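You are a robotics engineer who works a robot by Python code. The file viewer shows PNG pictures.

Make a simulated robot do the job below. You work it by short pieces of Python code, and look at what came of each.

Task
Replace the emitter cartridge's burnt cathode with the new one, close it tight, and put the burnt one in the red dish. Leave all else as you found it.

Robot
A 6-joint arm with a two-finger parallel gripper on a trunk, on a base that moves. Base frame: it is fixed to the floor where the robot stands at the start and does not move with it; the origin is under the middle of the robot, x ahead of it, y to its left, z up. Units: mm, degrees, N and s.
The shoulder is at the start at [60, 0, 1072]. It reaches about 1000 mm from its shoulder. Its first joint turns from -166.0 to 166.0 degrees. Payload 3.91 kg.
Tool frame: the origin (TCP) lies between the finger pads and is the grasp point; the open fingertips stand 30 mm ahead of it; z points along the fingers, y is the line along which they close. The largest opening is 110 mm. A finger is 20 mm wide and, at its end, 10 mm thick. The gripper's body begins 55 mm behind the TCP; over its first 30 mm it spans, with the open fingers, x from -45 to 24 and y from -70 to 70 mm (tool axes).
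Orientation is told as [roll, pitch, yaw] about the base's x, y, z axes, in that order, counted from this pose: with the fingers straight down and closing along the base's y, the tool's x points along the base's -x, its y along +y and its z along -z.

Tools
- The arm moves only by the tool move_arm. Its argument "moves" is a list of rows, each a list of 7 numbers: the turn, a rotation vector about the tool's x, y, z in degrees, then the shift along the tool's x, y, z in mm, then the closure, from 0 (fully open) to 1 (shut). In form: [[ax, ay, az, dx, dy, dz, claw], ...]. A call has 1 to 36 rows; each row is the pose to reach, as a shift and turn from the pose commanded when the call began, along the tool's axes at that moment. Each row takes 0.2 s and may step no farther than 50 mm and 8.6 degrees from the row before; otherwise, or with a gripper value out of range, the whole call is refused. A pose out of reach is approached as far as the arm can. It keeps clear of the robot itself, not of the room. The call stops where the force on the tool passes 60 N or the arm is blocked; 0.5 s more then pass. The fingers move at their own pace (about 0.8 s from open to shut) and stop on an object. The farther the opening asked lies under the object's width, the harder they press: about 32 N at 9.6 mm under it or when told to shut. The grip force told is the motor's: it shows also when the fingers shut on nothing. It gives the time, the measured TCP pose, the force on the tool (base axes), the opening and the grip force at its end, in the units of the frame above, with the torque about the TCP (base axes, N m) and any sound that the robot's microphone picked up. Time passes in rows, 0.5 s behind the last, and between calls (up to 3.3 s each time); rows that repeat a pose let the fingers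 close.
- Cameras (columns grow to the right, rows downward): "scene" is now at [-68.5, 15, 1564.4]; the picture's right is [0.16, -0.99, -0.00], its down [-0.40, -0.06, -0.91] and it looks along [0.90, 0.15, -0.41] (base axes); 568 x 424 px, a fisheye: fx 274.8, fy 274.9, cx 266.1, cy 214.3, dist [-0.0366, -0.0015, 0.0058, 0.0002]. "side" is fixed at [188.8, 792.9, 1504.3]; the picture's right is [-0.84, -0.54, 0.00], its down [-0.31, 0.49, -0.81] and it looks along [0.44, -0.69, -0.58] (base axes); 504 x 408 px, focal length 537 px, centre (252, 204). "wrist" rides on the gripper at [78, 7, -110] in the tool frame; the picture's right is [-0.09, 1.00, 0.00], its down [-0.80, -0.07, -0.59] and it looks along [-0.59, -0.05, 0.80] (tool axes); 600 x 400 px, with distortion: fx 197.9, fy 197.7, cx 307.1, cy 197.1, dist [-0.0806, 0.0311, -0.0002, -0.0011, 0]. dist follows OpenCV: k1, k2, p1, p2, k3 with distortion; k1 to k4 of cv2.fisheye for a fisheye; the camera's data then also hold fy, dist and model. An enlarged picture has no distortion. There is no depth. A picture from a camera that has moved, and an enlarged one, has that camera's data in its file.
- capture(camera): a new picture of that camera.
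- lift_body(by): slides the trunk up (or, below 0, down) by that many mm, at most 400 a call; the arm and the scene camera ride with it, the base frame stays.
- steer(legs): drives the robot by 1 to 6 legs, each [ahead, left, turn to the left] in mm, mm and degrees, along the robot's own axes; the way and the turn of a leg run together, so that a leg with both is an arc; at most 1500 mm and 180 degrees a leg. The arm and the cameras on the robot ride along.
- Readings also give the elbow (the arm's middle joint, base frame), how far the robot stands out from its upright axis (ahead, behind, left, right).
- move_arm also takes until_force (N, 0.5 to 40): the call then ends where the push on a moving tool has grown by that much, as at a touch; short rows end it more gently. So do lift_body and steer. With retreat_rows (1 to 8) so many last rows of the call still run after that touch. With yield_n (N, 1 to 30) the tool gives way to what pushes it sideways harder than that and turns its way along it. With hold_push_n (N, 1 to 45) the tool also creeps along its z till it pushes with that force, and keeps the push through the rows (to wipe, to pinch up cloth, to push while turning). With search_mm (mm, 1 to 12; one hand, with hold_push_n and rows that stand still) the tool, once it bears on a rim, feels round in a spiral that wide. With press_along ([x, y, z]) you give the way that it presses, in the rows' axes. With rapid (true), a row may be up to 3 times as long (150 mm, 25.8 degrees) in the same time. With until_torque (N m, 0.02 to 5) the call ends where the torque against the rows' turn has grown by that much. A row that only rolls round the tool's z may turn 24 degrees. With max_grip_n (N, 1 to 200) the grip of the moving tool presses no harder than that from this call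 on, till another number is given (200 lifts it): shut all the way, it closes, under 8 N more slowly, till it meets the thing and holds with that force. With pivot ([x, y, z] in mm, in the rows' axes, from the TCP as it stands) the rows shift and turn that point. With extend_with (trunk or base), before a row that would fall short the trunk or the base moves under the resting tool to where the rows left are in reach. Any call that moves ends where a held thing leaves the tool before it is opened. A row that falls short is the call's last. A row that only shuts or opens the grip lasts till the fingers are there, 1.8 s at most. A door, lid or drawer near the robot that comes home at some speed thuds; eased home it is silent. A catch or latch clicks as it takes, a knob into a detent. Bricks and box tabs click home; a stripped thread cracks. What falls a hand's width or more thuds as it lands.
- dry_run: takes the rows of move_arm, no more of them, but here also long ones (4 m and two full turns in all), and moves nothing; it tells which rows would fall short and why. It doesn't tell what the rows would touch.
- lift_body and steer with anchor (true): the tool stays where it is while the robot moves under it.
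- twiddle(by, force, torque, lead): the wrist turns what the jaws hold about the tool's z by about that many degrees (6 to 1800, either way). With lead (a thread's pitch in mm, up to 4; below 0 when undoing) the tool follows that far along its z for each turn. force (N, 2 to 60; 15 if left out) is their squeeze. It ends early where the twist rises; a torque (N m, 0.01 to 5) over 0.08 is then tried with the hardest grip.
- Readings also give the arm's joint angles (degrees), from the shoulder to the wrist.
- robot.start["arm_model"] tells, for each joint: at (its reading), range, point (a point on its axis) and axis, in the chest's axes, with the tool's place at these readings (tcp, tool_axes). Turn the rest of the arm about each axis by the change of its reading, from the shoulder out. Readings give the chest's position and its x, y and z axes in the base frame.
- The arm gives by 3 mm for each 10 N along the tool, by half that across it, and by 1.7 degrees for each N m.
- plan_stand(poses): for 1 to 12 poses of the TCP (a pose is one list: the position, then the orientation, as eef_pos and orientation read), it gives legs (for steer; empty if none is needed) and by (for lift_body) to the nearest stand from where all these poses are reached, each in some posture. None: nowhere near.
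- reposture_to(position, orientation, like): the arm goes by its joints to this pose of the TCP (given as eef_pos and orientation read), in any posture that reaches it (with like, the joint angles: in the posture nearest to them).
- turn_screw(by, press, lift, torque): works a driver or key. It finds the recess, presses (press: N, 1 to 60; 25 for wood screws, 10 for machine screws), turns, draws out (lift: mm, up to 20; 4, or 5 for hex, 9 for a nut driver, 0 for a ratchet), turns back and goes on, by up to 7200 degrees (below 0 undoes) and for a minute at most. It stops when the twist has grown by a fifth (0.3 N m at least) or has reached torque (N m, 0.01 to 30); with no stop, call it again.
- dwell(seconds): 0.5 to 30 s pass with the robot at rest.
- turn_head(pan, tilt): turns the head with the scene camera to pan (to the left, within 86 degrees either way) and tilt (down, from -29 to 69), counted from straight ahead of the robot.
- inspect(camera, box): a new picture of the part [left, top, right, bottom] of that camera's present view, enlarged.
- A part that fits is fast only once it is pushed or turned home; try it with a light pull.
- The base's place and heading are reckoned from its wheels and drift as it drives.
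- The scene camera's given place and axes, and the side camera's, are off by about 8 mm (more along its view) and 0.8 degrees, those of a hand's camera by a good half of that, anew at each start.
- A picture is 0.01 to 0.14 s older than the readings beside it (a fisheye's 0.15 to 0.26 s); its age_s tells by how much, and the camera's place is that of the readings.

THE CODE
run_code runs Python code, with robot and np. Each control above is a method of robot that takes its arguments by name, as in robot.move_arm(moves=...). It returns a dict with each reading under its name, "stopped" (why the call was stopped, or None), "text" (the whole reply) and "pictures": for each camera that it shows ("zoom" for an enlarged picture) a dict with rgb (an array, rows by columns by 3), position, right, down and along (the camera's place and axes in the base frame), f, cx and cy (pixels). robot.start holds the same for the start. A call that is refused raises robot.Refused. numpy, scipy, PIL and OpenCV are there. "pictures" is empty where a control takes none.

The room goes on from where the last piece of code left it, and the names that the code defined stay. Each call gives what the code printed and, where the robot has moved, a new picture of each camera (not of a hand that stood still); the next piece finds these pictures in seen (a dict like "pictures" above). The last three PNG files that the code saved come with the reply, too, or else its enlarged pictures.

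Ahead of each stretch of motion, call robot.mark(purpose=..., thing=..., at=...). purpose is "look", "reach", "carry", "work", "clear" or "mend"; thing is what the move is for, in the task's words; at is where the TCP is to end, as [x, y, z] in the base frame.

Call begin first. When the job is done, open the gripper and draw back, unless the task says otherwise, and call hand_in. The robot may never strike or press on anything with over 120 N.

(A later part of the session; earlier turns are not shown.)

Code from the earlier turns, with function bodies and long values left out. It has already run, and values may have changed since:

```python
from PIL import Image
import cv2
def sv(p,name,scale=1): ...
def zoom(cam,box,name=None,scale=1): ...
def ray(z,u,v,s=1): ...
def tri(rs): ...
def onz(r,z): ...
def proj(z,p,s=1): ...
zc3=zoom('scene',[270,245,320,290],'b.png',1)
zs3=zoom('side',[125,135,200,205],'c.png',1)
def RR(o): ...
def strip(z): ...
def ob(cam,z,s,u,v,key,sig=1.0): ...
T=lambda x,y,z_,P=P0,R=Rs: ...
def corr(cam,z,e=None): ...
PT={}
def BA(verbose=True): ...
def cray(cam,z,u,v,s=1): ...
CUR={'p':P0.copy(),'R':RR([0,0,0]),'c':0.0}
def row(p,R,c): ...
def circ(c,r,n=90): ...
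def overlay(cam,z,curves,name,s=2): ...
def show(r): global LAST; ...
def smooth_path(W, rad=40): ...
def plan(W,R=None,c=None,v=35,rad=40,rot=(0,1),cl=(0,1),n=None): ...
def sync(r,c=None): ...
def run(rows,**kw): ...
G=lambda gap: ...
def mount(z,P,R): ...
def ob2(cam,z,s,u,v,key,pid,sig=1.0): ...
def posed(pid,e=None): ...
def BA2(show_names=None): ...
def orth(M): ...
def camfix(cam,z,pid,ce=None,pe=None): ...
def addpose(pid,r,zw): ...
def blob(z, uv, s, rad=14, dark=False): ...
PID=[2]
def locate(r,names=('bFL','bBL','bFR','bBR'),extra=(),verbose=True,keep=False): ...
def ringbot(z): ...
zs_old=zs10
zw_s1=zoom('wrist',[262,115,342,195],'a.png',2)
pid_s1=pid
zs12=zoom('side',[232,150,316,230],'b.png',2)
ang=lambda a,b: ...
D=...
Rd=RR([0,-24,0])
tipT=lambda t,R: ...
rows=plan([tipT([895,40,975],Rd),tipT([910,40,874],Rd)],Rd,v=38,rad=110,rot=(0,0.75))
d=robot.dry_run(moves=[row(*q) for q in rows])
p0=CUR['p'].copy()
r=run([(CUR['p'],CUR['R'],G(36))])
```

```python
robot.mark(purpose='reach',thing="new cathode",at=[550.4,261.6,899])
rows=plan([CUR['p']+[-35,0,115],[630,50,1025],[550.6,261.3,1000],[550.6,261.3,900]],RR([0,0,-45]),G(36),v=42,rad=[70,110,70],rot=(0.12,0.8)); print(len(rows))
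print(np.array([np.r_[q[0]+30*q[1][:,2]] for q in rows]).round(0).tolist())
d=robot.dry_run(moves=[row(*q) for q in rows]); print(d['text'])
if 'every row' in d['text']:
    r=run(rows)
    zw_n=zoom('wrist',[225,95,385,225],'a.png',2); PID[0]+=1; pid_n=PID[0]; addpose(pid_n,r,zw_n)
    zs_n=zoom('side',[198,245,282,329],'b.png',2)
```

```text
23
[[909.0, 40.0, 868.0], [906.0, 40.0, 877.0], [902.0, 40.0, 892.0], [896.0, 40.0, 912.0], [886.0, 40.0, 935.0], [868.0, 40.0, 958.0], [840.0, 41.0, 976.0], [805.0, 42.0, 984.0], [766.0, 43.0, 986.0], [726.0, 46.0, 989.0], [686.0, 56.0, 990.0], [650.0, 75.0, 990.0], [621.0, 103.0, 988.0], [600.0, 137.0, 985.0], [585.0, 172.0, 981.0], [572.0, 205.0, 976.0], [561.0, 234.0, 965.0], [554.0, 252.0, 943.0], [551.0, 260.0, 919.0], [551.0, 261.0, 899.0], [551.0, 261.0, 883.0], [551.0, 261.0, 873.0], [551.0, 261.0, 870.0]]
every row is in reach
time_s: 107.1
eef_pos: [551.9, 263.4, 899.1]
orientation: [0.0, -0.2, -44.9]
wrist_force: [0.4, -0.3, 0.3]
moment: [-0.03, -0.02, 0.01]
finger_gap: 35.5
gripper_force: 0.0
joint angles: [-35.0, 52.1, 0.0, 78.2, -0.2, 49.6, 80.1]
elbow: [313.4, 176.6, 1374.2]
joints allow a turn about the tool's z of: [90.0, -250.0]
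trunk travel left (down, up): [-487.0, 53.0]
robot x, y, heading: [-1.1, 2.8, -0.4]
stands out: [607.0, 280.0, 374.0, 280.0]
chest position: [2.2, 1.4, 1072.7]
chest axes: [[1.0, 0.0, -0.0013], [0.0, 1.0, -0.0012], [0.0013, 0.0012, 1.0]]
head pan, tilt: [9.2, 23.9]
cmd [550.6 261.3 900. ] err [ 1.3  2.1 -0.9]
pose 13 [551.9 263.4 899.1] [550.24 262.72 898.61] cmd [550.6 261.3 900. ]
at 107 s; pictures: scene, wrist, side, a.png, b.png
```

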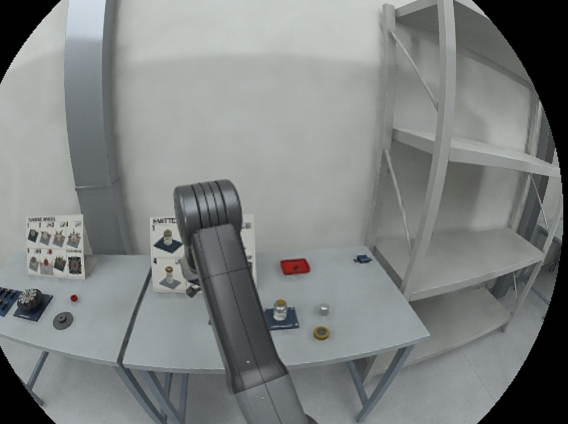

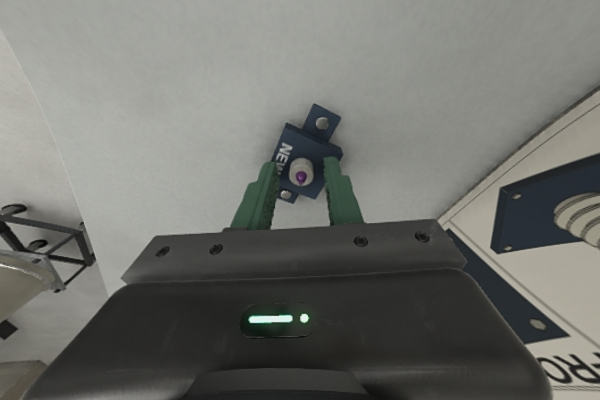

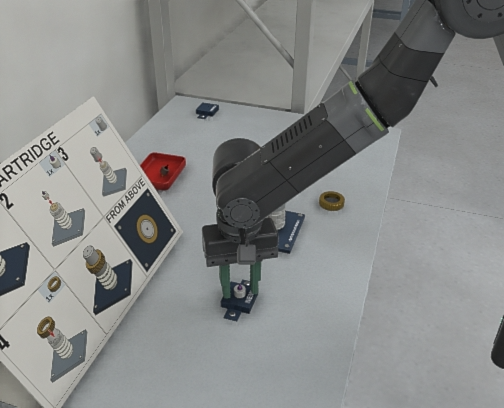

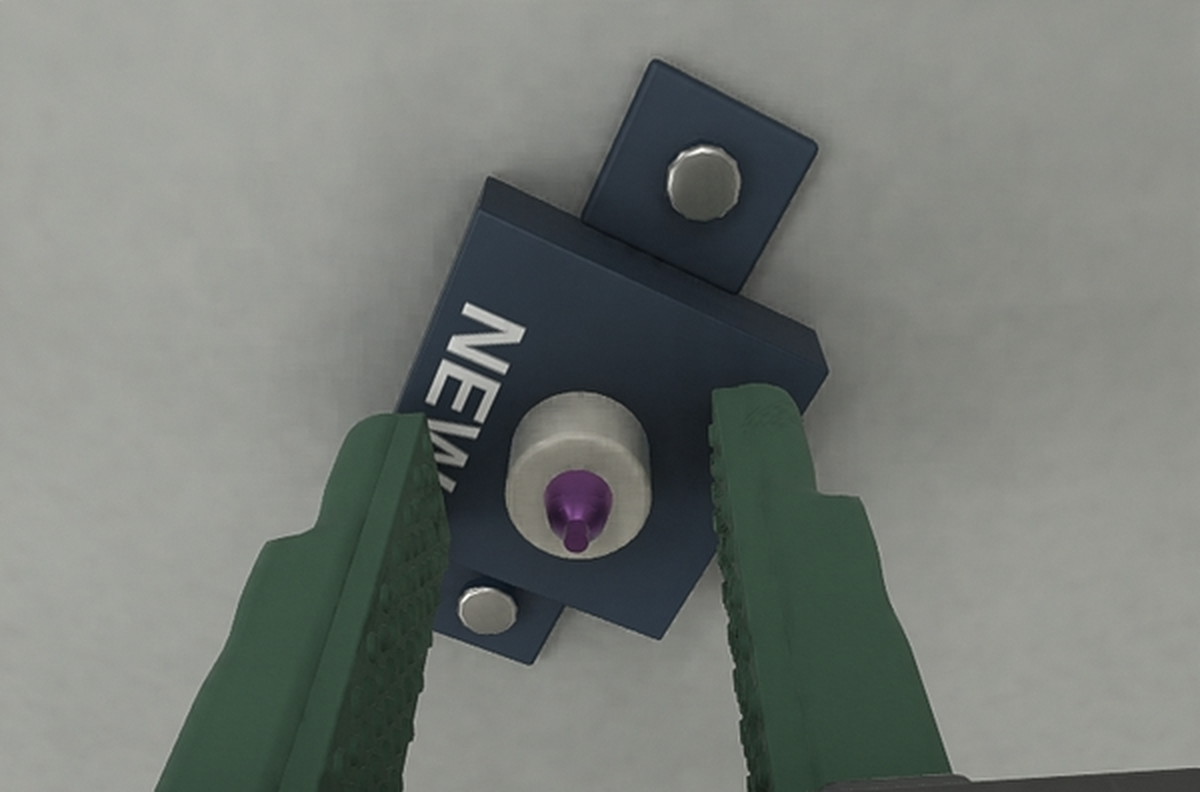

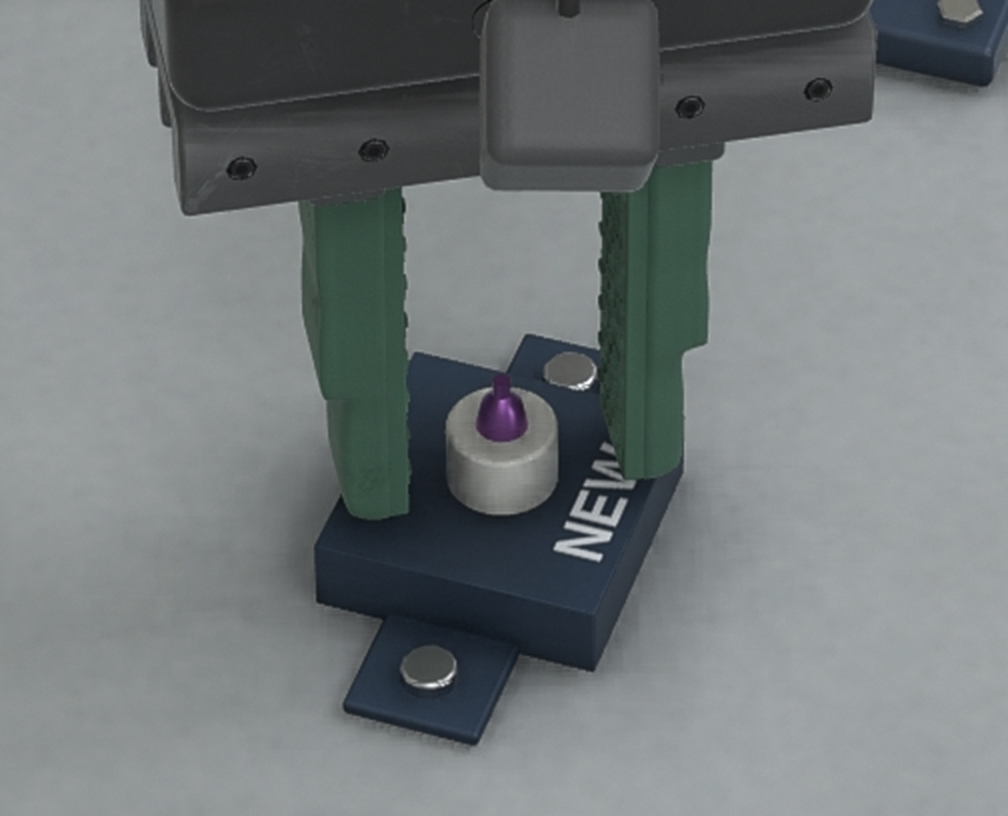

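```python
for k_,uv in {'nL':(704,186),'nR':(487,611),'cFL':(479,209),'cBL':(829,371),'cBR':(660,639),'tip':(575.5,541)}.items(): ob2('wrist',zw_n,2,*uv,k_,pid_n,.7)
for k_,uv in {'nL':(428.5,665),'nR':(570,369),'cFL':(597,615),'cBL':(315,543),'cBR':(413,352),'tip':(502,379)}.items(): ob2('side',zs_n,2,*uv,k_,pid_n,.7)
h=r['finger_gap']/2
for key,uv in [((10,-h,30),(625,479)),((10,h,30),(409,514))]: ob2('side',zs_n,2,*uv,key,pid_n,1)
BA2(['hole','tip','h1','h2','cFL','cFR','cBL','cBR','nL','nR'])
print(np.mean([PT[k] for k in('cFL','cFR','cBL','cBR')],0))
```

```text
scene [ 1.09  9.91  6.54 -0.46  0.28 -0.22] [2.91 2.02 1.56 0.13 0.17 0.12]
side [-3.85  3.19  9.61  0.22  0.11 -0.69] [2.11 2.43 2.12 0.14 0.12 0.08]
wrist [ 4.4   0.74  4.48 -0.21 -0.   -0.21] [0.3  0.33 0.39 0.11 0.1  0.1 ]
pose 0 [ 0.41  0.88 -0.83  0.03 -0.13 -0.03] TCP [ 408.41 -282.69 1153.9 ] tip [ 408.42 -282.71 1123.9 ]
pose 1 [ 0.31  1.07 -0.92  0.04  0.02 -0.04] TCP [ 602.71   71.24 1014.44] tip [602.54  71.17 984.44]
pose 2 [ 0.12 -0.85  0.85 -0.05 -0.02 -0.11] TCP [598.71  68.88 956.35] tip [598.53  68.79 926.35]
pose 4 [ 0.18 -0.72  0.77 -0.01 -0.01  0.03] TCP [601.44  68.78 958.48] tip [601.61  68.82 928.48]
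pose 5 [ 0.11 -0.31 -0.3  -0.02 -0.01  0.02] TCP [602.05  69.24 965.68] tip [601.7   69.19 935.68]
pose 6 [ 0.75 -0.73 -0.48 -0.06 -0.06  0.04] TCP [ 601.82   69.92 1010.51] tip [601.52  69.84 980.52]
pose 7 [-0.03  0.28  0.14  0.01  0.   -0.03] TCP [601.21  70.45 973.35] tip [601.15  70.44 943.35]
pose 9 [ 0.05 -0.47 -0.07 -0.05 -0.   -0.01] TCP [ 601.03   69.45 1014.84] tip [601.01  69.34 984.84]
pose 10 [-0.86  0.72  0.13  0.04  0.06  0.  ] TCP [600.03  69.9  969.25] tip [599.96  69.82 939.25]
pose 11 [ 0.14  0.15  0.34  0.01 -0.01 -0.01] TCP [602.05  69.62 968.65] tip [602.05  69.52 938.65]
pose 12 [-0.27  0.82 -0.33  0.08 -0.    0.01] TCP [ 602.18   69.02 1003.79] tip [602.11  68.94 973.79]
pose 13 [-1.21 -0.7   1.04 -0.02  0.05  0.01] TCP [549.86 262.36 899.9 ] tip [549.85 262.27 869.9 ]
cBL [568.31 292.05 863.39] [0.52 0.5  0.62]
cBR [581.01 244.53 863.19] [0.47 0.46 0.58]
cFL [520.73 279.26 862.97] [0.51 0.49 0.6 ]
cFR [533.42 231.37 863.05] [0.48 0.48 0.58]
h1 [600.32  74.55 934.84] [0.37 0.48 0.62]
h2 [602.94  64.54 934.78] [0.38 0.52 0.64]
hole [601.46  69.72 962.72] [0.29 0.32 0.41]
nL [541.66 297.5  855.08] [0.54 0.53 0.71]
nR [560.4  226.21 855.2 ] [0.45 0.45 0.57]
tip [550.8  261.85 886.45] [0.48 0.47 0.56]
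rms 0.5721530500607255
 big side [-10.  -36.6  30. ] 1 [-1.54 -2.57]
 big side [10.  36.6 30. ] 1 [ 1.62 -0.06]
 big side [-10.  -36.6  30. ] 2 [-0.65 -1.7 ]
 big side [-10.   -33.25  30.  ] 4 [1.73 0.15]
 big side cBL 13 [-0.1   1.52]
 big side [ 10.   -17.75  30.  ] 13 [-1.87  0.77]
 big side [10.   17.75 30.  ] 13 [ 2.06 -1.05]
[550.87 261.8  863.15]
at 107 s; pictures: none, as the robot has not moved
```

```python
p=CUR['p']+[1.0,-0.4,-3.8]
r=run([(CUR['p']+[.7,-.3,-2.5],CUR['R'],G(31)),(p,CUR['R'],G(26)),(p,CUR['R'],1.0)],max_grip_n=28)
zw_nh=zoom('wrist',[225,95,385,225]); r_nh=r; zs_nh=zoom('side',[198,245,282,329])
robot.mark(purpose='carry',thing="new cathode",at=[550.8,261.8,931])
r=run([(p+[0,0,d],CUR['R'],1.0) for d in (1,3,5.5,8,11,15,20,25,30,35)],until_force=25)
zw_n2=zoom('wrist',[262,105,352,195],'a.png',2); PID[0]+=1; pid_n2=PID[0]; addpose(pid_n2,r,zw_n2)
zs_n2=zoom('side',[198,245,282,329],'b.png',2)
```

```text
time_s: 109.1
eef_pos: [551.5, 261.9, 896.1]
orientation: [0.4, -0.2, -45.0]
wrist_force: [0.3, -0.3, 0.4]
moment: [0.0, 0.03, -0.01]
finger_gap: 17.4
gripper_force: 26.2
joint angles: [-34.7, 52.4, 0.0, 78.2, 0.0, 49.0, 79.7]
elbow: [314.9, 176.8, 1373.8]
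joints allow a turn about the tool's z of: [90.0, -250.0]
trunk travel left (down, up): [-487.0, 53.0]
robot x, y, heading: [-1.1, 2.8, -0.4]
stands out: [608.0, 280.0, 372.0, 280.0]
chest position: [2.2, 1.4, 1072.7]
chest axes: [[1.0, 0.0, -0.0012], [0.0, 1.0, -0.0011], [0.0012, 0.0011, 1.0]]
head pan, tilt: [9.2, 23.9]
cmd [551.6 260.9 896.2] err [-0.1  1.  -0.1]
time_s: 111.6
eef_pos: [551.0, 261.1, 930.2]
orientation: [0.4, -0.2, -45.0]
wrist_force: [-1.2, -1.0, -1.2]
moment: [0.02, -0.01, 0.02]
finger_gap: 17.4
gripper_force: 26.0
joint angles: [-34.7, 49.0, 0.0, 77.9, 0.0, 52.7, 79.7]
elbow: [298.1, 165.1, 1392.4]
joints allow a turn about the tool's z of: [90.0, -250.0]
trunk travel left (down, up): [-487.0, 53.0]
robot x, y, heading: [-1.1, 2.8, -0.4]
stands out: [607.0, 280.0, 371.0, 280.0]
chest position: [2.2, 1.4, 1072.7]
chest axes: [[1.0, 0.0, -0.0013], [0.0, 1.0, -0.0011], [0.0013, 0.0011, 1.0]]
head pan, tilt: [9.2, 23.9]
cmd [551.6 260.9 931.2] err [-0.6  0.2 -1. ]
pose 14 [551.  261.1 930.2] [550.97 260.66 928.37] cmd [551.6 260.9 931.2]
at 112 s; pictures: scene, wrist, side, a.png, b.png
```

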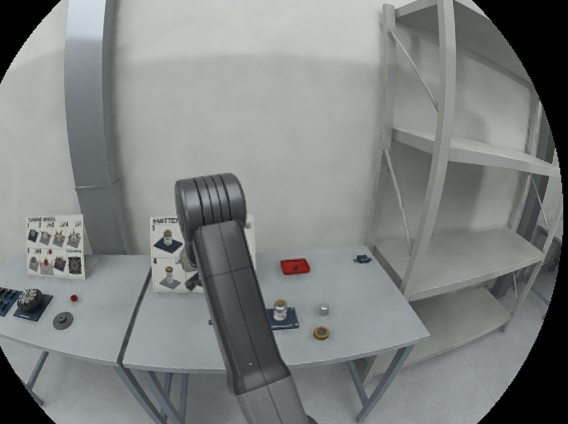

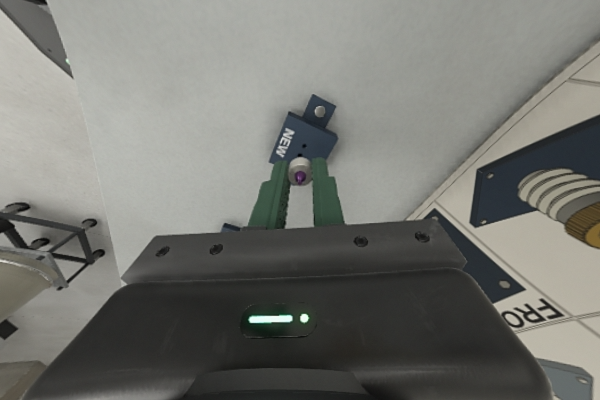

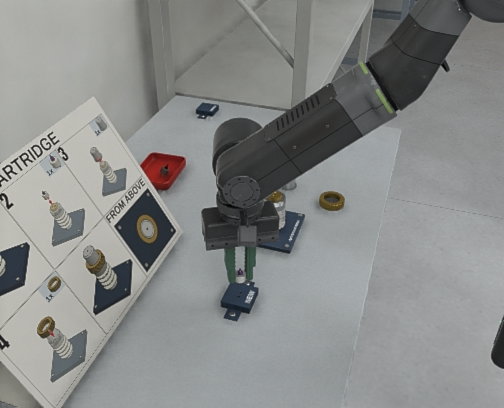

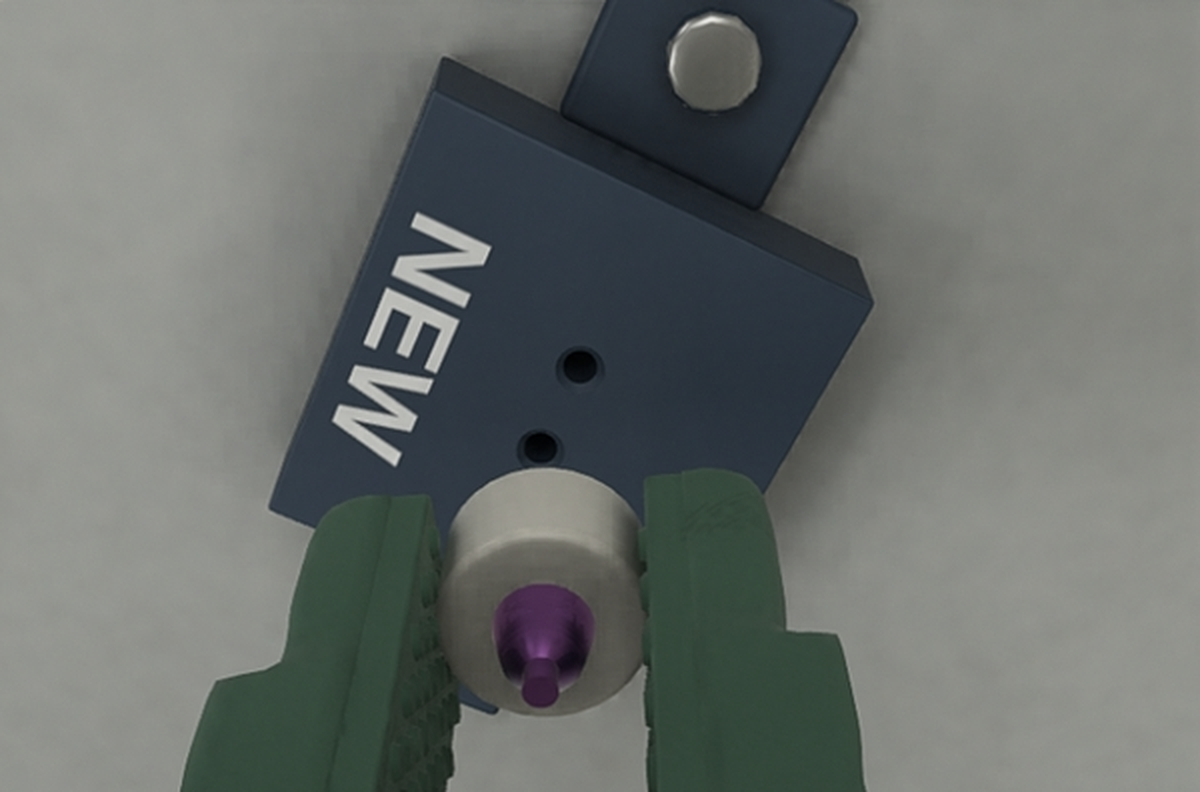

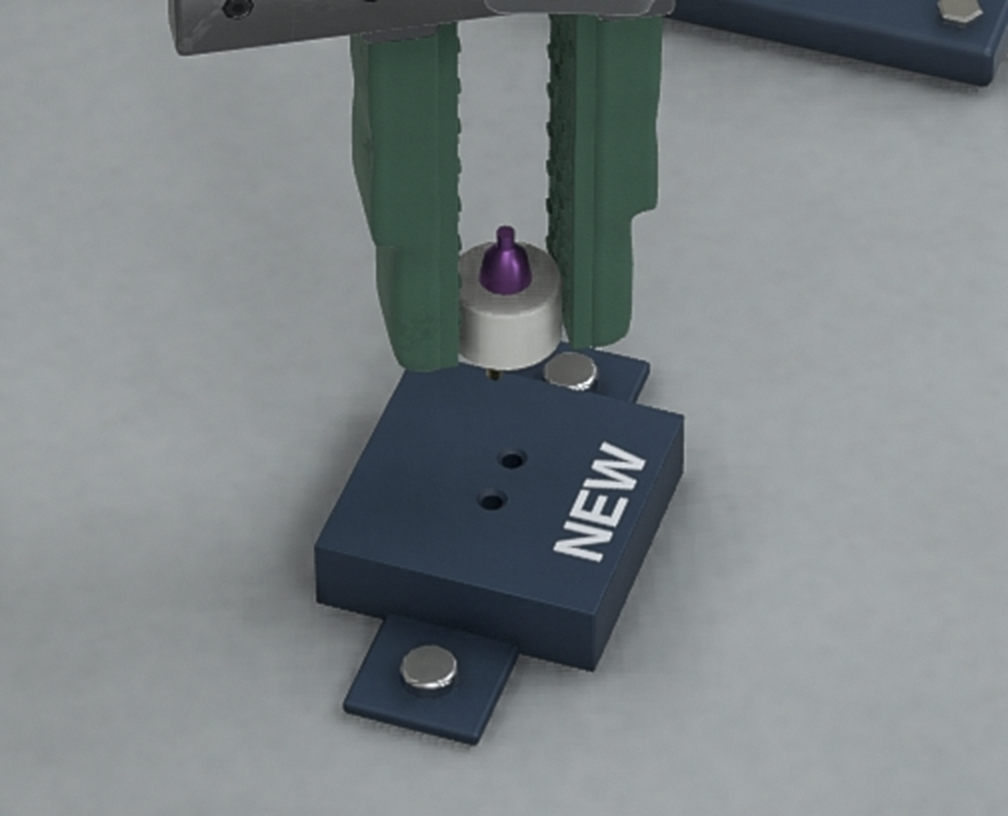

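```python
zz=camfix('wrist',strip(zw_n2),pid_n2)
a=onz(ray(zz,580,369,2),863.1);b=onz(ray(zz,540,449,2),863.1); print(np.degrees(np.arctan2(*(a-b)[1::-1])),np.linalg.norm(a-b))
robot.mark(purpose='carry',thing="new cathode",at=[601.5,69.6,984])
rows=plan([[556,245,1020],[602.3,69.3,1020],[602.3,69.3,984]],None,None,v=35,rad=[70,45]); print(len(rows))
r=run(rows)
pid,zw=locate(r,('bFL','bBL','bFR'),keep=True)
zw_i1=zoom('wrist',[262,115,342,195],'a.png',2); pid_i1=pid
zs_i1=zoom('side',[232,150,316,230],'b.png',2)
```

```text
104.22509061041207 10.172506740153885
12
time_s: 114.4
eef_pos: [602.2, 70.7, 983.4]
orientation: [0.4, -0.1, -45.0]
wrist_force: [1.0, -1.1, 0.0]
moment: [-0.01, 0.0, 0.0]
finger_gap: 17.4
gripper_force: 26.1
joint angles: [-14.2, 43.4, 0.0, 78.0, 0.1, 58.2, 59.1]
elbow: [311.1, 63.6, 1420.1]
joints allow a turn about the tool's z of: [110.0, -230.0]
trunk travel left (down, up): [-487.0, 53.0]
robot x, y, heading: [-1.1, 2.8, -0.4]
stands out: [658.0, 280.0, 280.0, 280.0]
chest position: [1.9, 1.0, 1071.7]
chest axes: [[1.0, 0.0, -0.0014], [0.0, 1.0, -0.0004], [0.0014, 0.0004, 1.0]]
head pan, tilt: [9.2, 23.9]
cmd [602.3  69.3 984. ] err [-0.1  1.4 -0.6]
pose 15 [602.2  70.7 983.4] [602.34  69.55 983.31] cmd [602.3  69.3 984. ]
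['bFL', 'bBL', 'bFR'] [-0.05  0.04 -0.04 -0.    0.06 -0.11]
pe [-0.71 -0.1  -0.67  0.01  0.03  0.01] tip [601.66  70.11 952.69] tip-axis [0.19 0.38] ori [  0.24  -0.01 -44.98]
at 114 s; pictures: scene, wrist, side, a.png, b.png
```

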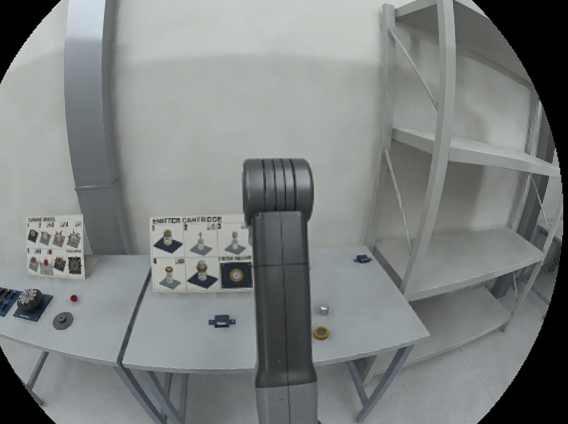

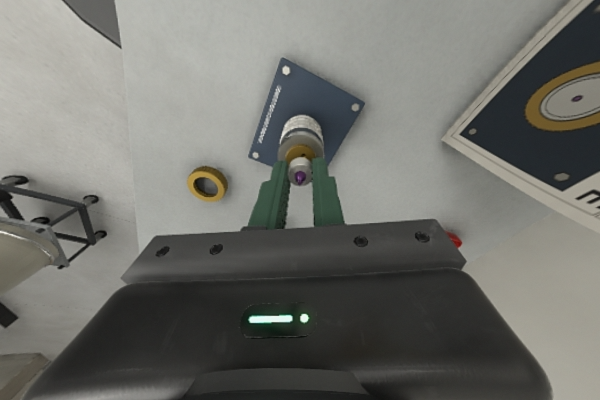

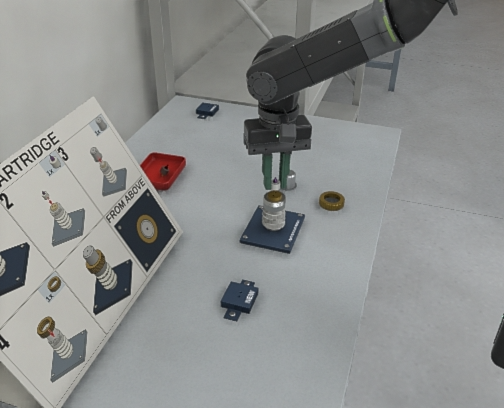

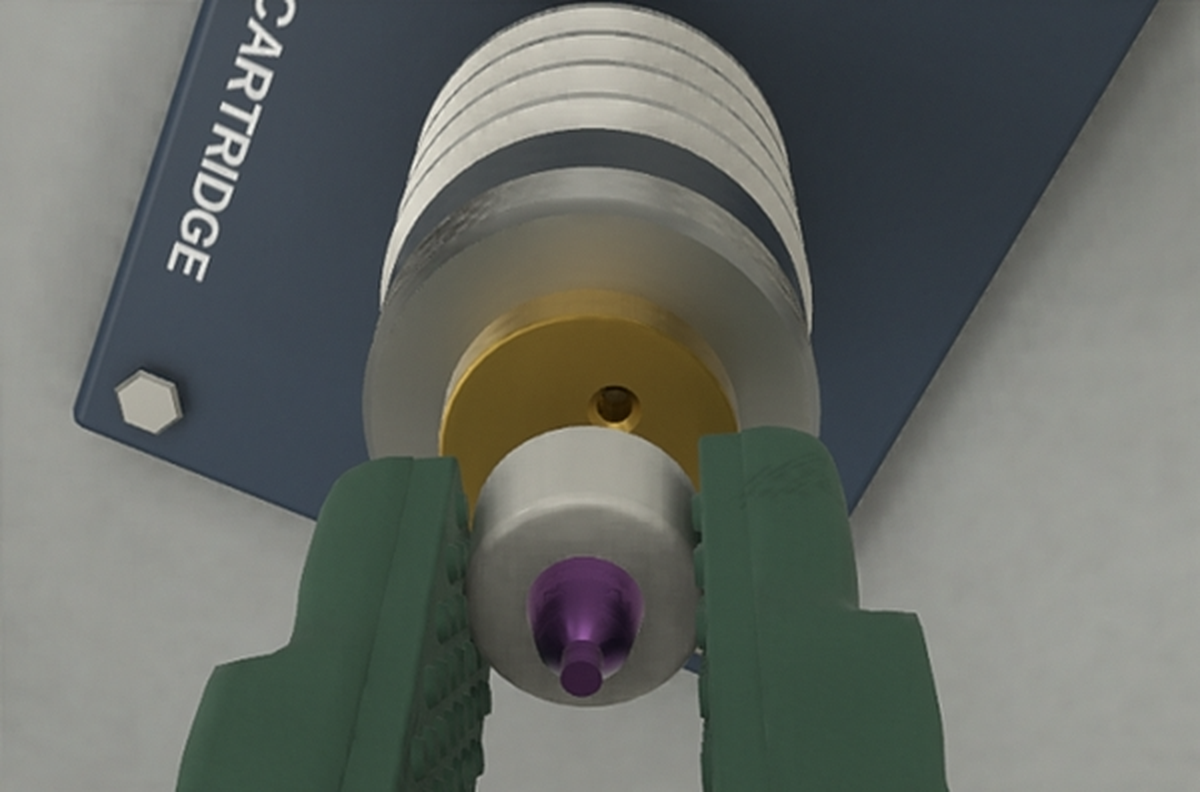

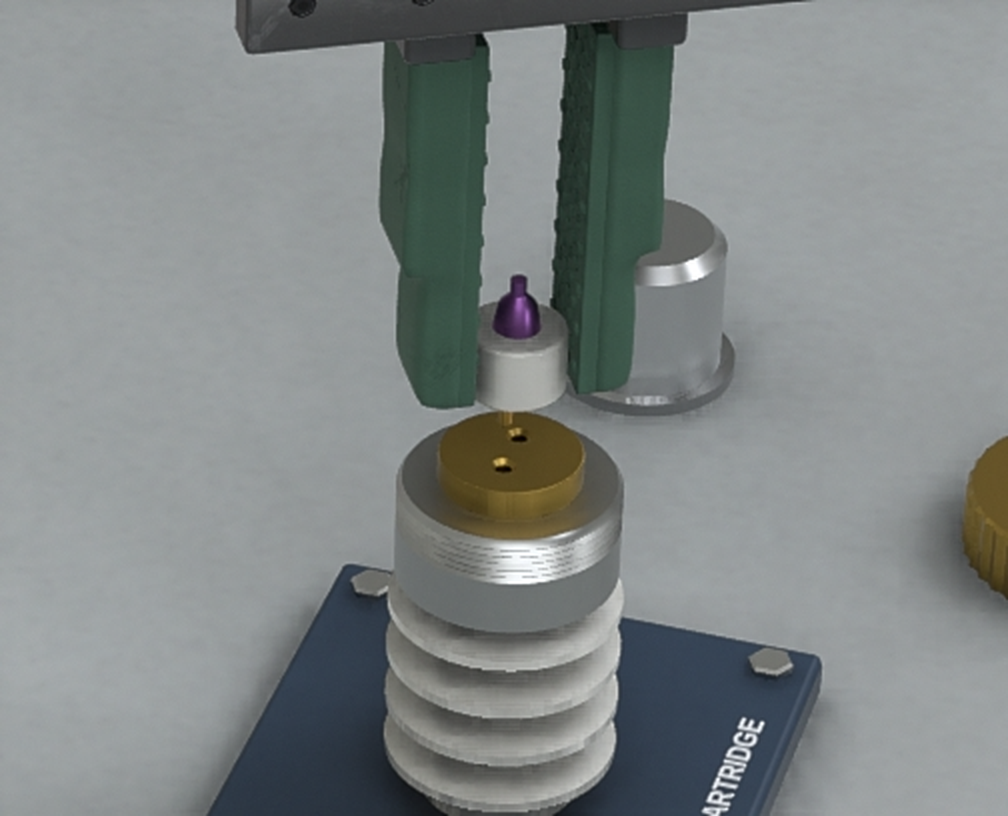

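```python
zz=camfix('wrist',strip(zw_i1),pid_i1); ss=corr('side',strip(zs_i1))
print('h1 check',proj(zz,PT['h1'],2),proj(ss,PT['h1'],2),proj(ss,PT['h1']+[0,0,9],2))
print('new tip',tri([ray(zz,581,678,2),ray(ss,518.5,279,2)]))
z1=camfix('wrist',strip(zw_s1),pid_s1)
print('old tip lifted',tri([ray(z1,585,680,2),ray(ss,521,178,2)]))
SC=(PT['h1']+PT['h2'])/2; print(SC)
P,R,_=posed(pid_i1)
cs=[circ([*SC[:2],949.3],9.4),circ([*SC[:2],961],9.4),circ([*SC[:2],972.6],1.6),circ(SC,13.3)]
def overlay2(zz,z,curves,name,s=2,crop=None):
    im=cv2.resize(z['rgb'],None,fx=s,fy=s,interpolation=cv2.INTER_CUBIC).copy()
    for cu in curves:
        for q in proj(zz,np.atleast_2d(cu),s): cv2.circle(im,(int(round(q[0]*16)),int(round(q[1]*16))),14,(255,0,0),-1,cv2.LINE_AA,4)
    if crop: im=im[crop[1]:crop[3],crop[0]:crop[2]]
    Image.fromarray(im).save(name)
overlay2(zz,zw_i1,cs,'a.png'); overlay2(ss,zs_i1,cs+[[PT['h1']+[0,0,t] for t in range(12)]],'b.png',6,(1200,750,1900,1600))
```

```text
h1 check [614.32 411.38] [502.78 464.97] [504.5  423.83]
new tip (array([600.78,  70.87, 972.67]), [0.0, 0.0])
old tip lifted (array([602.2 ,  69.08, 992.31]), [0.0, 0.0])
[601.63  69.55 934.81]
at 114 s; pictures: a.png, b.png
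```

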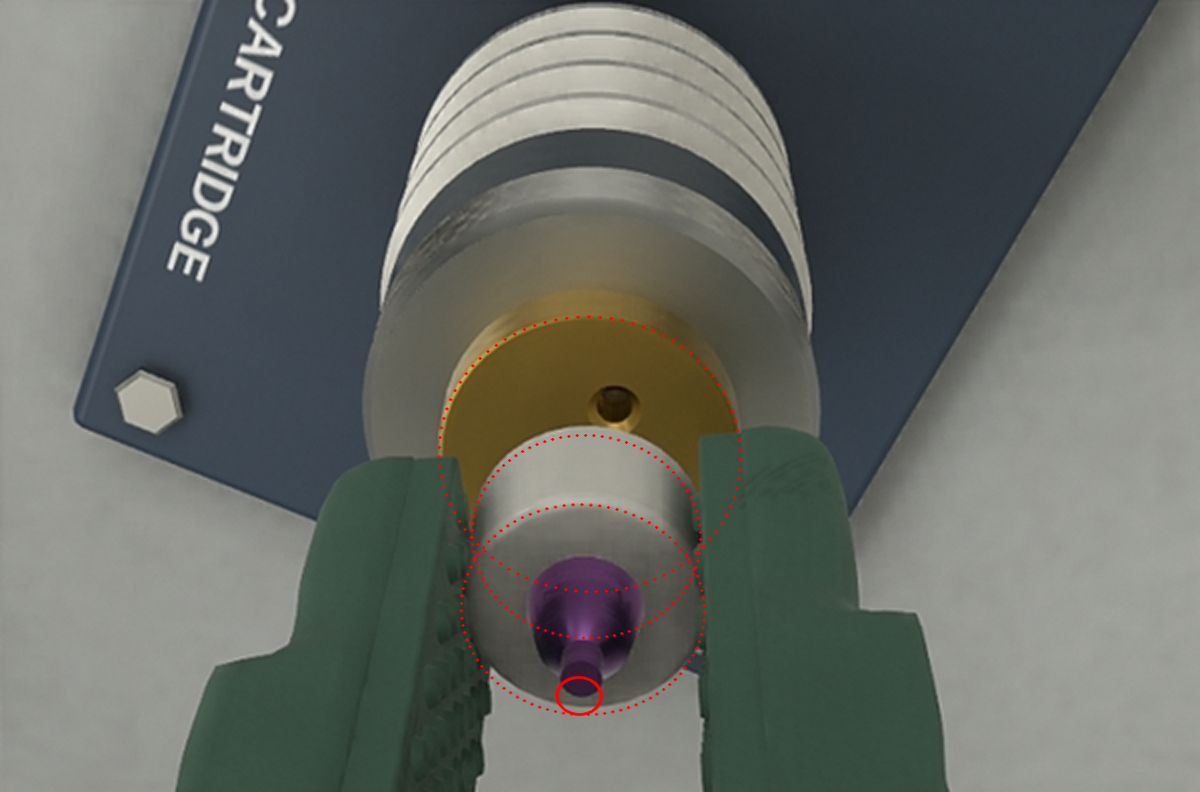

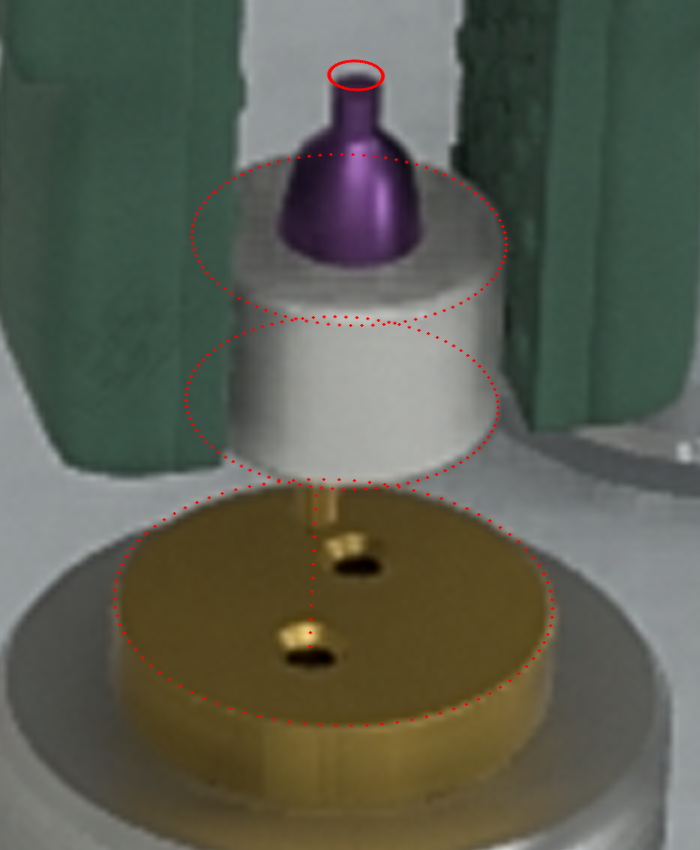

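```python
robot.mark(purpose='work',thing="new cathode",at=[601.8,69.5,968.3])
p=CUR['p']+[0.5,-0.7,0]; Rk=CUR['R'].copy(); PINS=p.copy()
r=run([(p+[0,0,-d],CUR['R'],1.0) for d in (1.5,3.5,5,6.5,8,9.5,11,12.5,14,15.5,17,18)],until_force=6)
pid,zw=locate(r,('bFL','bBL','bFR'))
zw_i2=zoom('wrist',[262,115,342,195],'a.png',2)
zs_i2=zoom('side',[232,150,316,230],'b.png',2)
```

```text
time_s: 117.5
eef_pos: [601.8, 69.1, 967.5]
orientation: [0.4, -0.2, -45.0]
wrist_force: [1.4, -0.8, 0.3]
moment: [0.0, -0.03, 0.01]
finger_gap: 17.4
gripper_force: 25.8
joint angles: [-14.0, 44.6, 0.0, 78.6, 0.1, 56.3, 58.9]
elbow: [317.5, 63.4, 1413.7]
joints allow a turn about the tool's z of: [110.0, -230.0]
trunk travel left (down, up): [-487.0, 53.0]
robot x, y, heading: [-1.1, 2.8, -0.4]
stands out: [659.0, 280.0, 280.0, 280.0]
chest position: [2.0, 1.0, 1071.6]
chest axes: [[1.0, 0.0001, -0.0015], [-0.0001, 1.0, -0.0003], [0.0015, 0.0003, 1.0]]
head pan, tilt: [9.2, 23.9]
stopped in row 12: the force on the tool changed by as much as was asked; the commanded pose now lies on the row's line, as far along as the tool got
cmd [601.8  69.1 967.5] err [0. 0. 0.]
pose 16 [601.8  69.1 967.5] [601.43  68.59 966.43] cmd [601.8  69.1 967.5]
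['bFL', 'bBL', 'bFR'] [-0.01 -0.02  0.06  0.02 -0.04  0.03]
pe [ 0.29  0.08  0.5   0.   -0.01 -0.01] tip [602.03  69.01 937.46] tip-axis [ 0.57 -0.71] ori [  0.3   -0.05 -44.98]
at 117 s; pictures: scene, wrist, side, a.png, b.png
```

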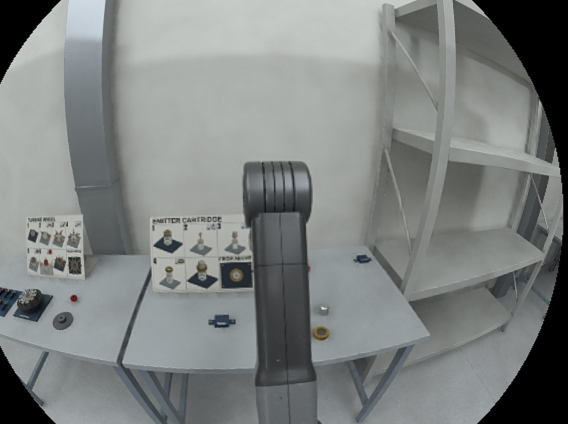

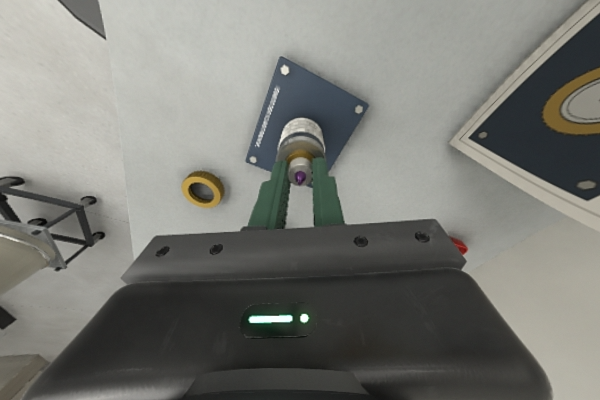

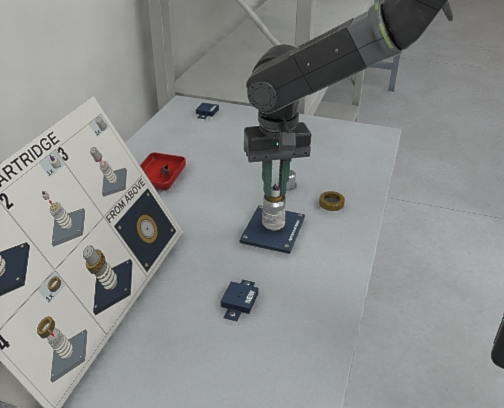

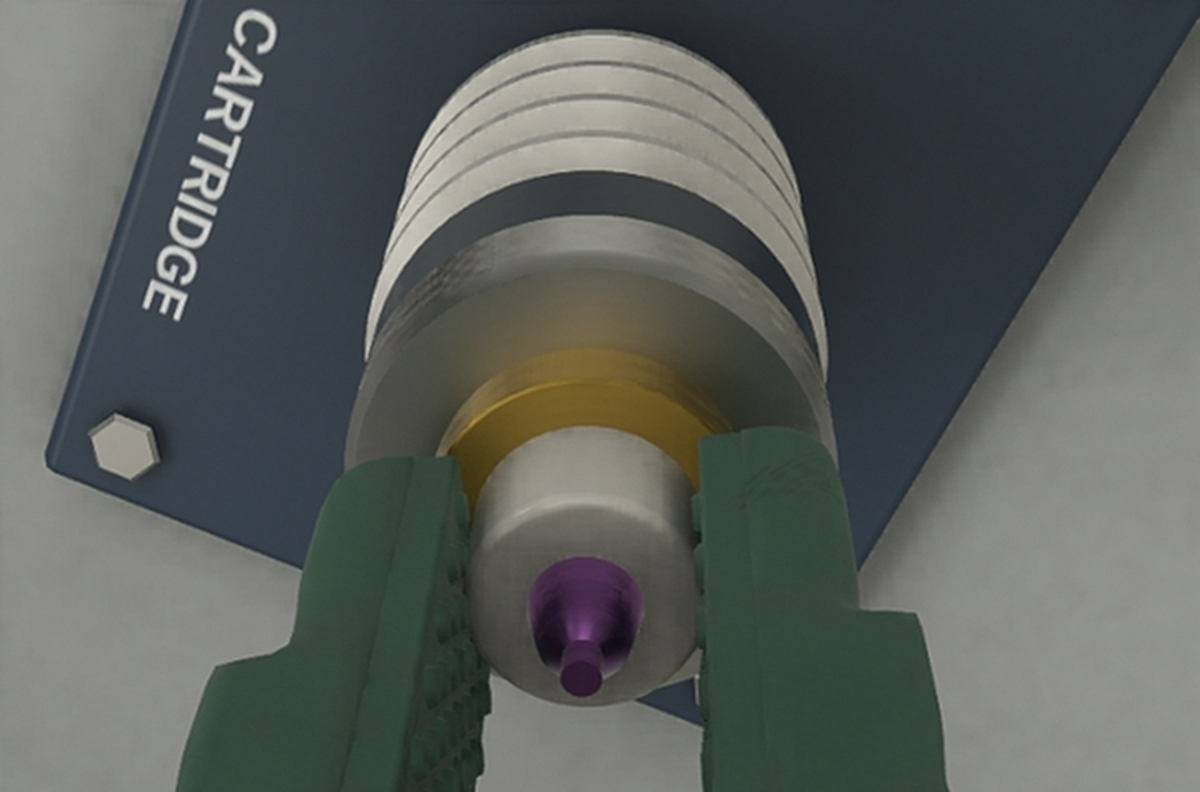

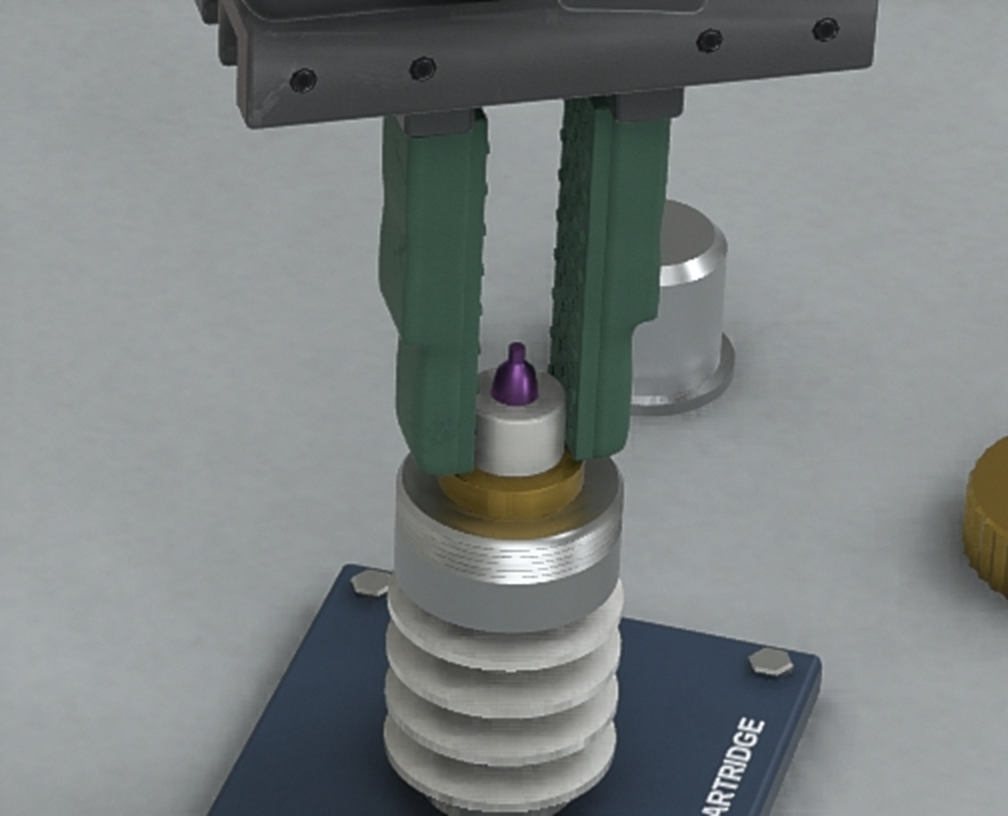

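```python
CUR['p']=np.array([PINS[0],PINS[1],968.3]); CUR['R']=Rk
p=CUR['p'].copy()
r=run([(p+[0,0,-d],CUR['R'],1.0) for d in (1,2,3,4,5,6)],until_force=14)
pid,zw=locate(r,('bFL','bBL','bFR'))
zs_i3=zoom('side',[232,150,316,230])
def crop(z,b,s): return cv2.resize(z['rgb'][b[1]:b[3],b[0]:b[2]],None,fx=s,fy=s,interpolation=cv2.INTER_CUBIC)
Image.fromarray(np.hstack([crop(z,(222,160,292,270),6) for z in(zs_old,zs_i2,zs_i3)])).save('a.png')
```

```text
time_s: 119.4
eef_pos: [602.0, 69.2, 967.5]
orientation: [0.3, -0.1, -44.9]
wrist_force: [0.2, -1.1, 2.2]
moment: [-0.02, 0.04, -0.03]
finger_gap: 17.4
gripper_force: 26.4
joint angles: [-14.0, 44.7, 0.0, 78.5, 0.1, 56.4, 58.9]
elbow: [317.5, 63.4, 1413.7]
joints allow a turn about the tool's z of: [110.0, -230.0]
trunk travel left (down, up): [-488.0, 52.0]
robot x, y, heading: [-1.1, 2.8, -0.4]
stands out: [659.0, 280.0, 280.0, 280.0]
chest position: [1.8, 1.0, 1071.6]
chest axes: [[1.0, 0.0, -0.0013], [0.0, 1.0, -0.0003], [0.0013, 0.0003, 1.0]]
head pan, tilt: [9.2, 23.9]
stopped in row 6: the force on the tool changed by as much as was asked; the commanded pose now lies on the row's line, as far along as the tool got
cmd [602.   69.2 967.5] err [0. 0. 0.]
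pose 17 [602.   69.2 967.5] [601.51  68.72 966.36] cmd [602.   69.2 967.5]
['bFL', 'bBL', 'bFR'] [ 0.06 -0.07  0.    0.07 -0.06  0.05]
pe [ 0.42  0.01  0.48 -0.   -0.02 -0.05] tip [602.26  69.06 937.41] tip-axis [ 0.8  -0.67] ori [  0.23  -0.   -44.97]
at 119 s; pictures: scene, wrist, side, a.png
```

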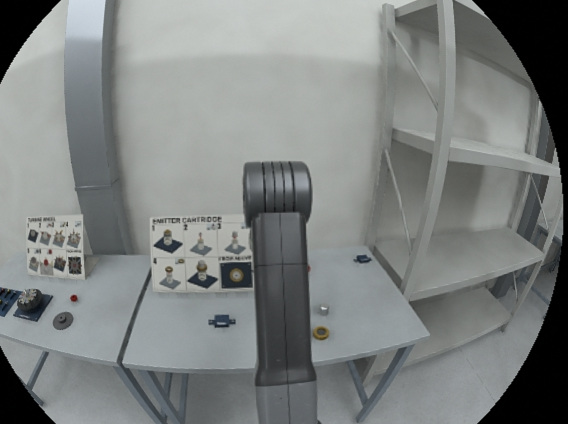

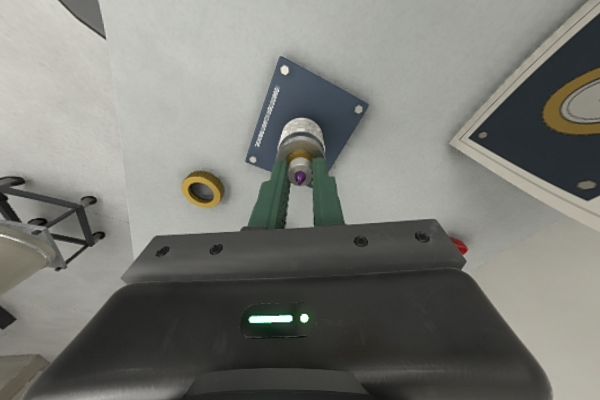

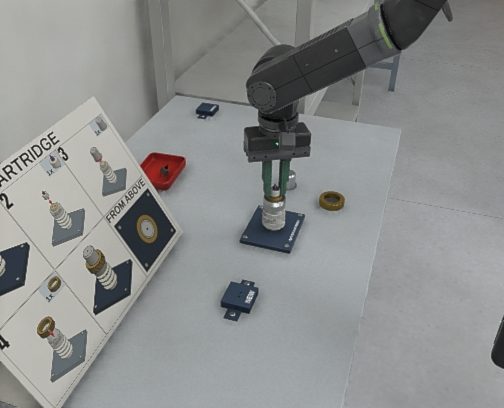

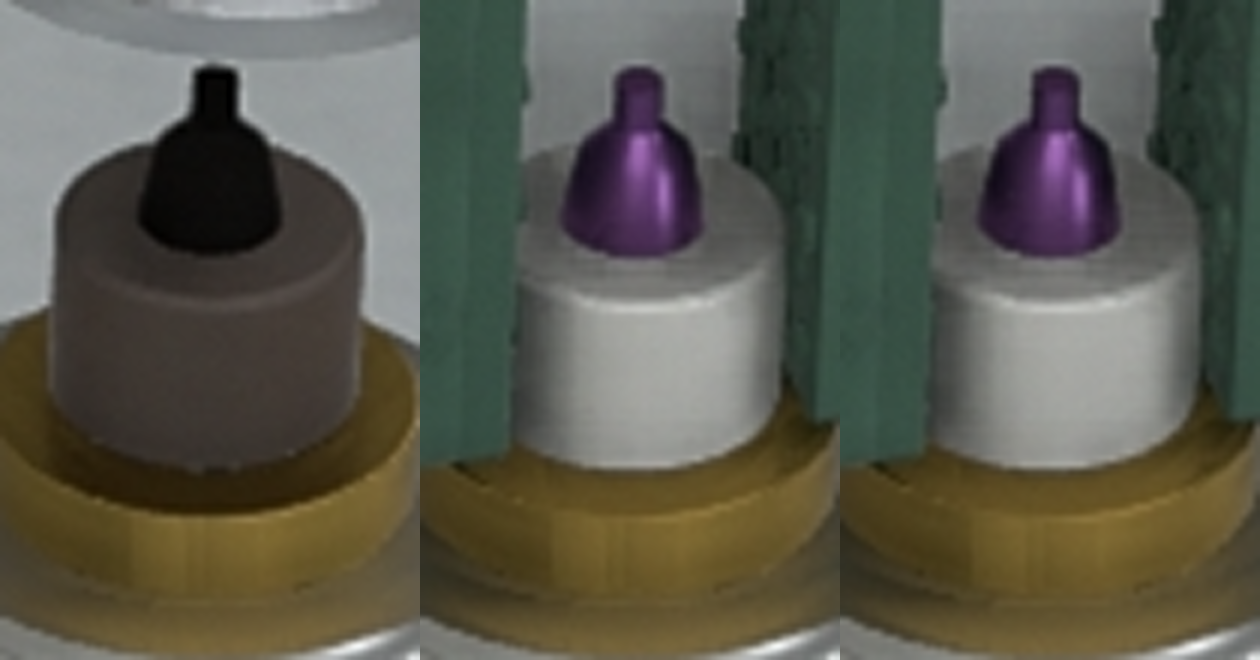

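```python
CUR['p']=np.array([PINS[0],PINS[1],968.0]); CUR['R']=Rk
p=CUR['p'].copy()
r=run([(p+[0,0,d],CUR['R'],1.0) for d in (0.5,1.0,1.4,1.4,1.4)])
pid,zw=locate(r,('bFL','bBL','bFR'))
zs_i4=zoom('side',[232,150,316,230])
Image.fromarray(np.hstack([crop(z,(222,160,292,270),6) for z in(zs_old,zs_i3,zs_i4)])).save('a.png')
```

```text
time_s: 120.4
eef_pos: [602.8, 69.4, 967.7]
orientation: [0.2, -0.1, -44.9]
wrist_force: [0.5, -1.6, -0.6]
mean force: [0.08, -0.41, -0.55]
moment: [-0.04, 0.04, 0.01]
finger_gap: 17.4
gripper_force: 26.6
joint angles: [-14.0, 44.6, 0.0, 78.5, 0.1, 56.5, 58.9]
elbow: [317.0, 65.4, 1415.8]
joints allow a turn about the tool's z of: [110.0, -230.0]
trunk travel left (down, up): [-488.0, 52.0]
robot x, y, heading: [-1.1, 2.8, -0.4]
stands out: [659.0, 280.0, 280.0, 280.0]
chest position: [2.0, 1.0, 1071.7]
chest axes: [[1.0, 0.0, -0.0015], [0.0, 1.0, -0.0003], [0.0015, 0.0003, 1.0]]
head pan, tilt: [9.2, 23.9]
cmd [602.8  68.6 969.4] err [ 0.   0.8 -1.7]
pose 18 [602.8  69.4 967.7] [602.9   69.26 967.89] cmd [602.8  68.6 969.4]
['bFL', 'bBL', 'bFR'] [-0.04 -0.12  0.04  0.13 -0.05  0.03]
pe [-0.64 -0.3   0.85 -0.01  0.02 -0.05] tip [602.27  69.09 938.64] tip-axis [ 0.81 -0.63] ori [  0.18   0.   -44.97]
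at 120 s; pictures: scene, wrist, side, a.png
```

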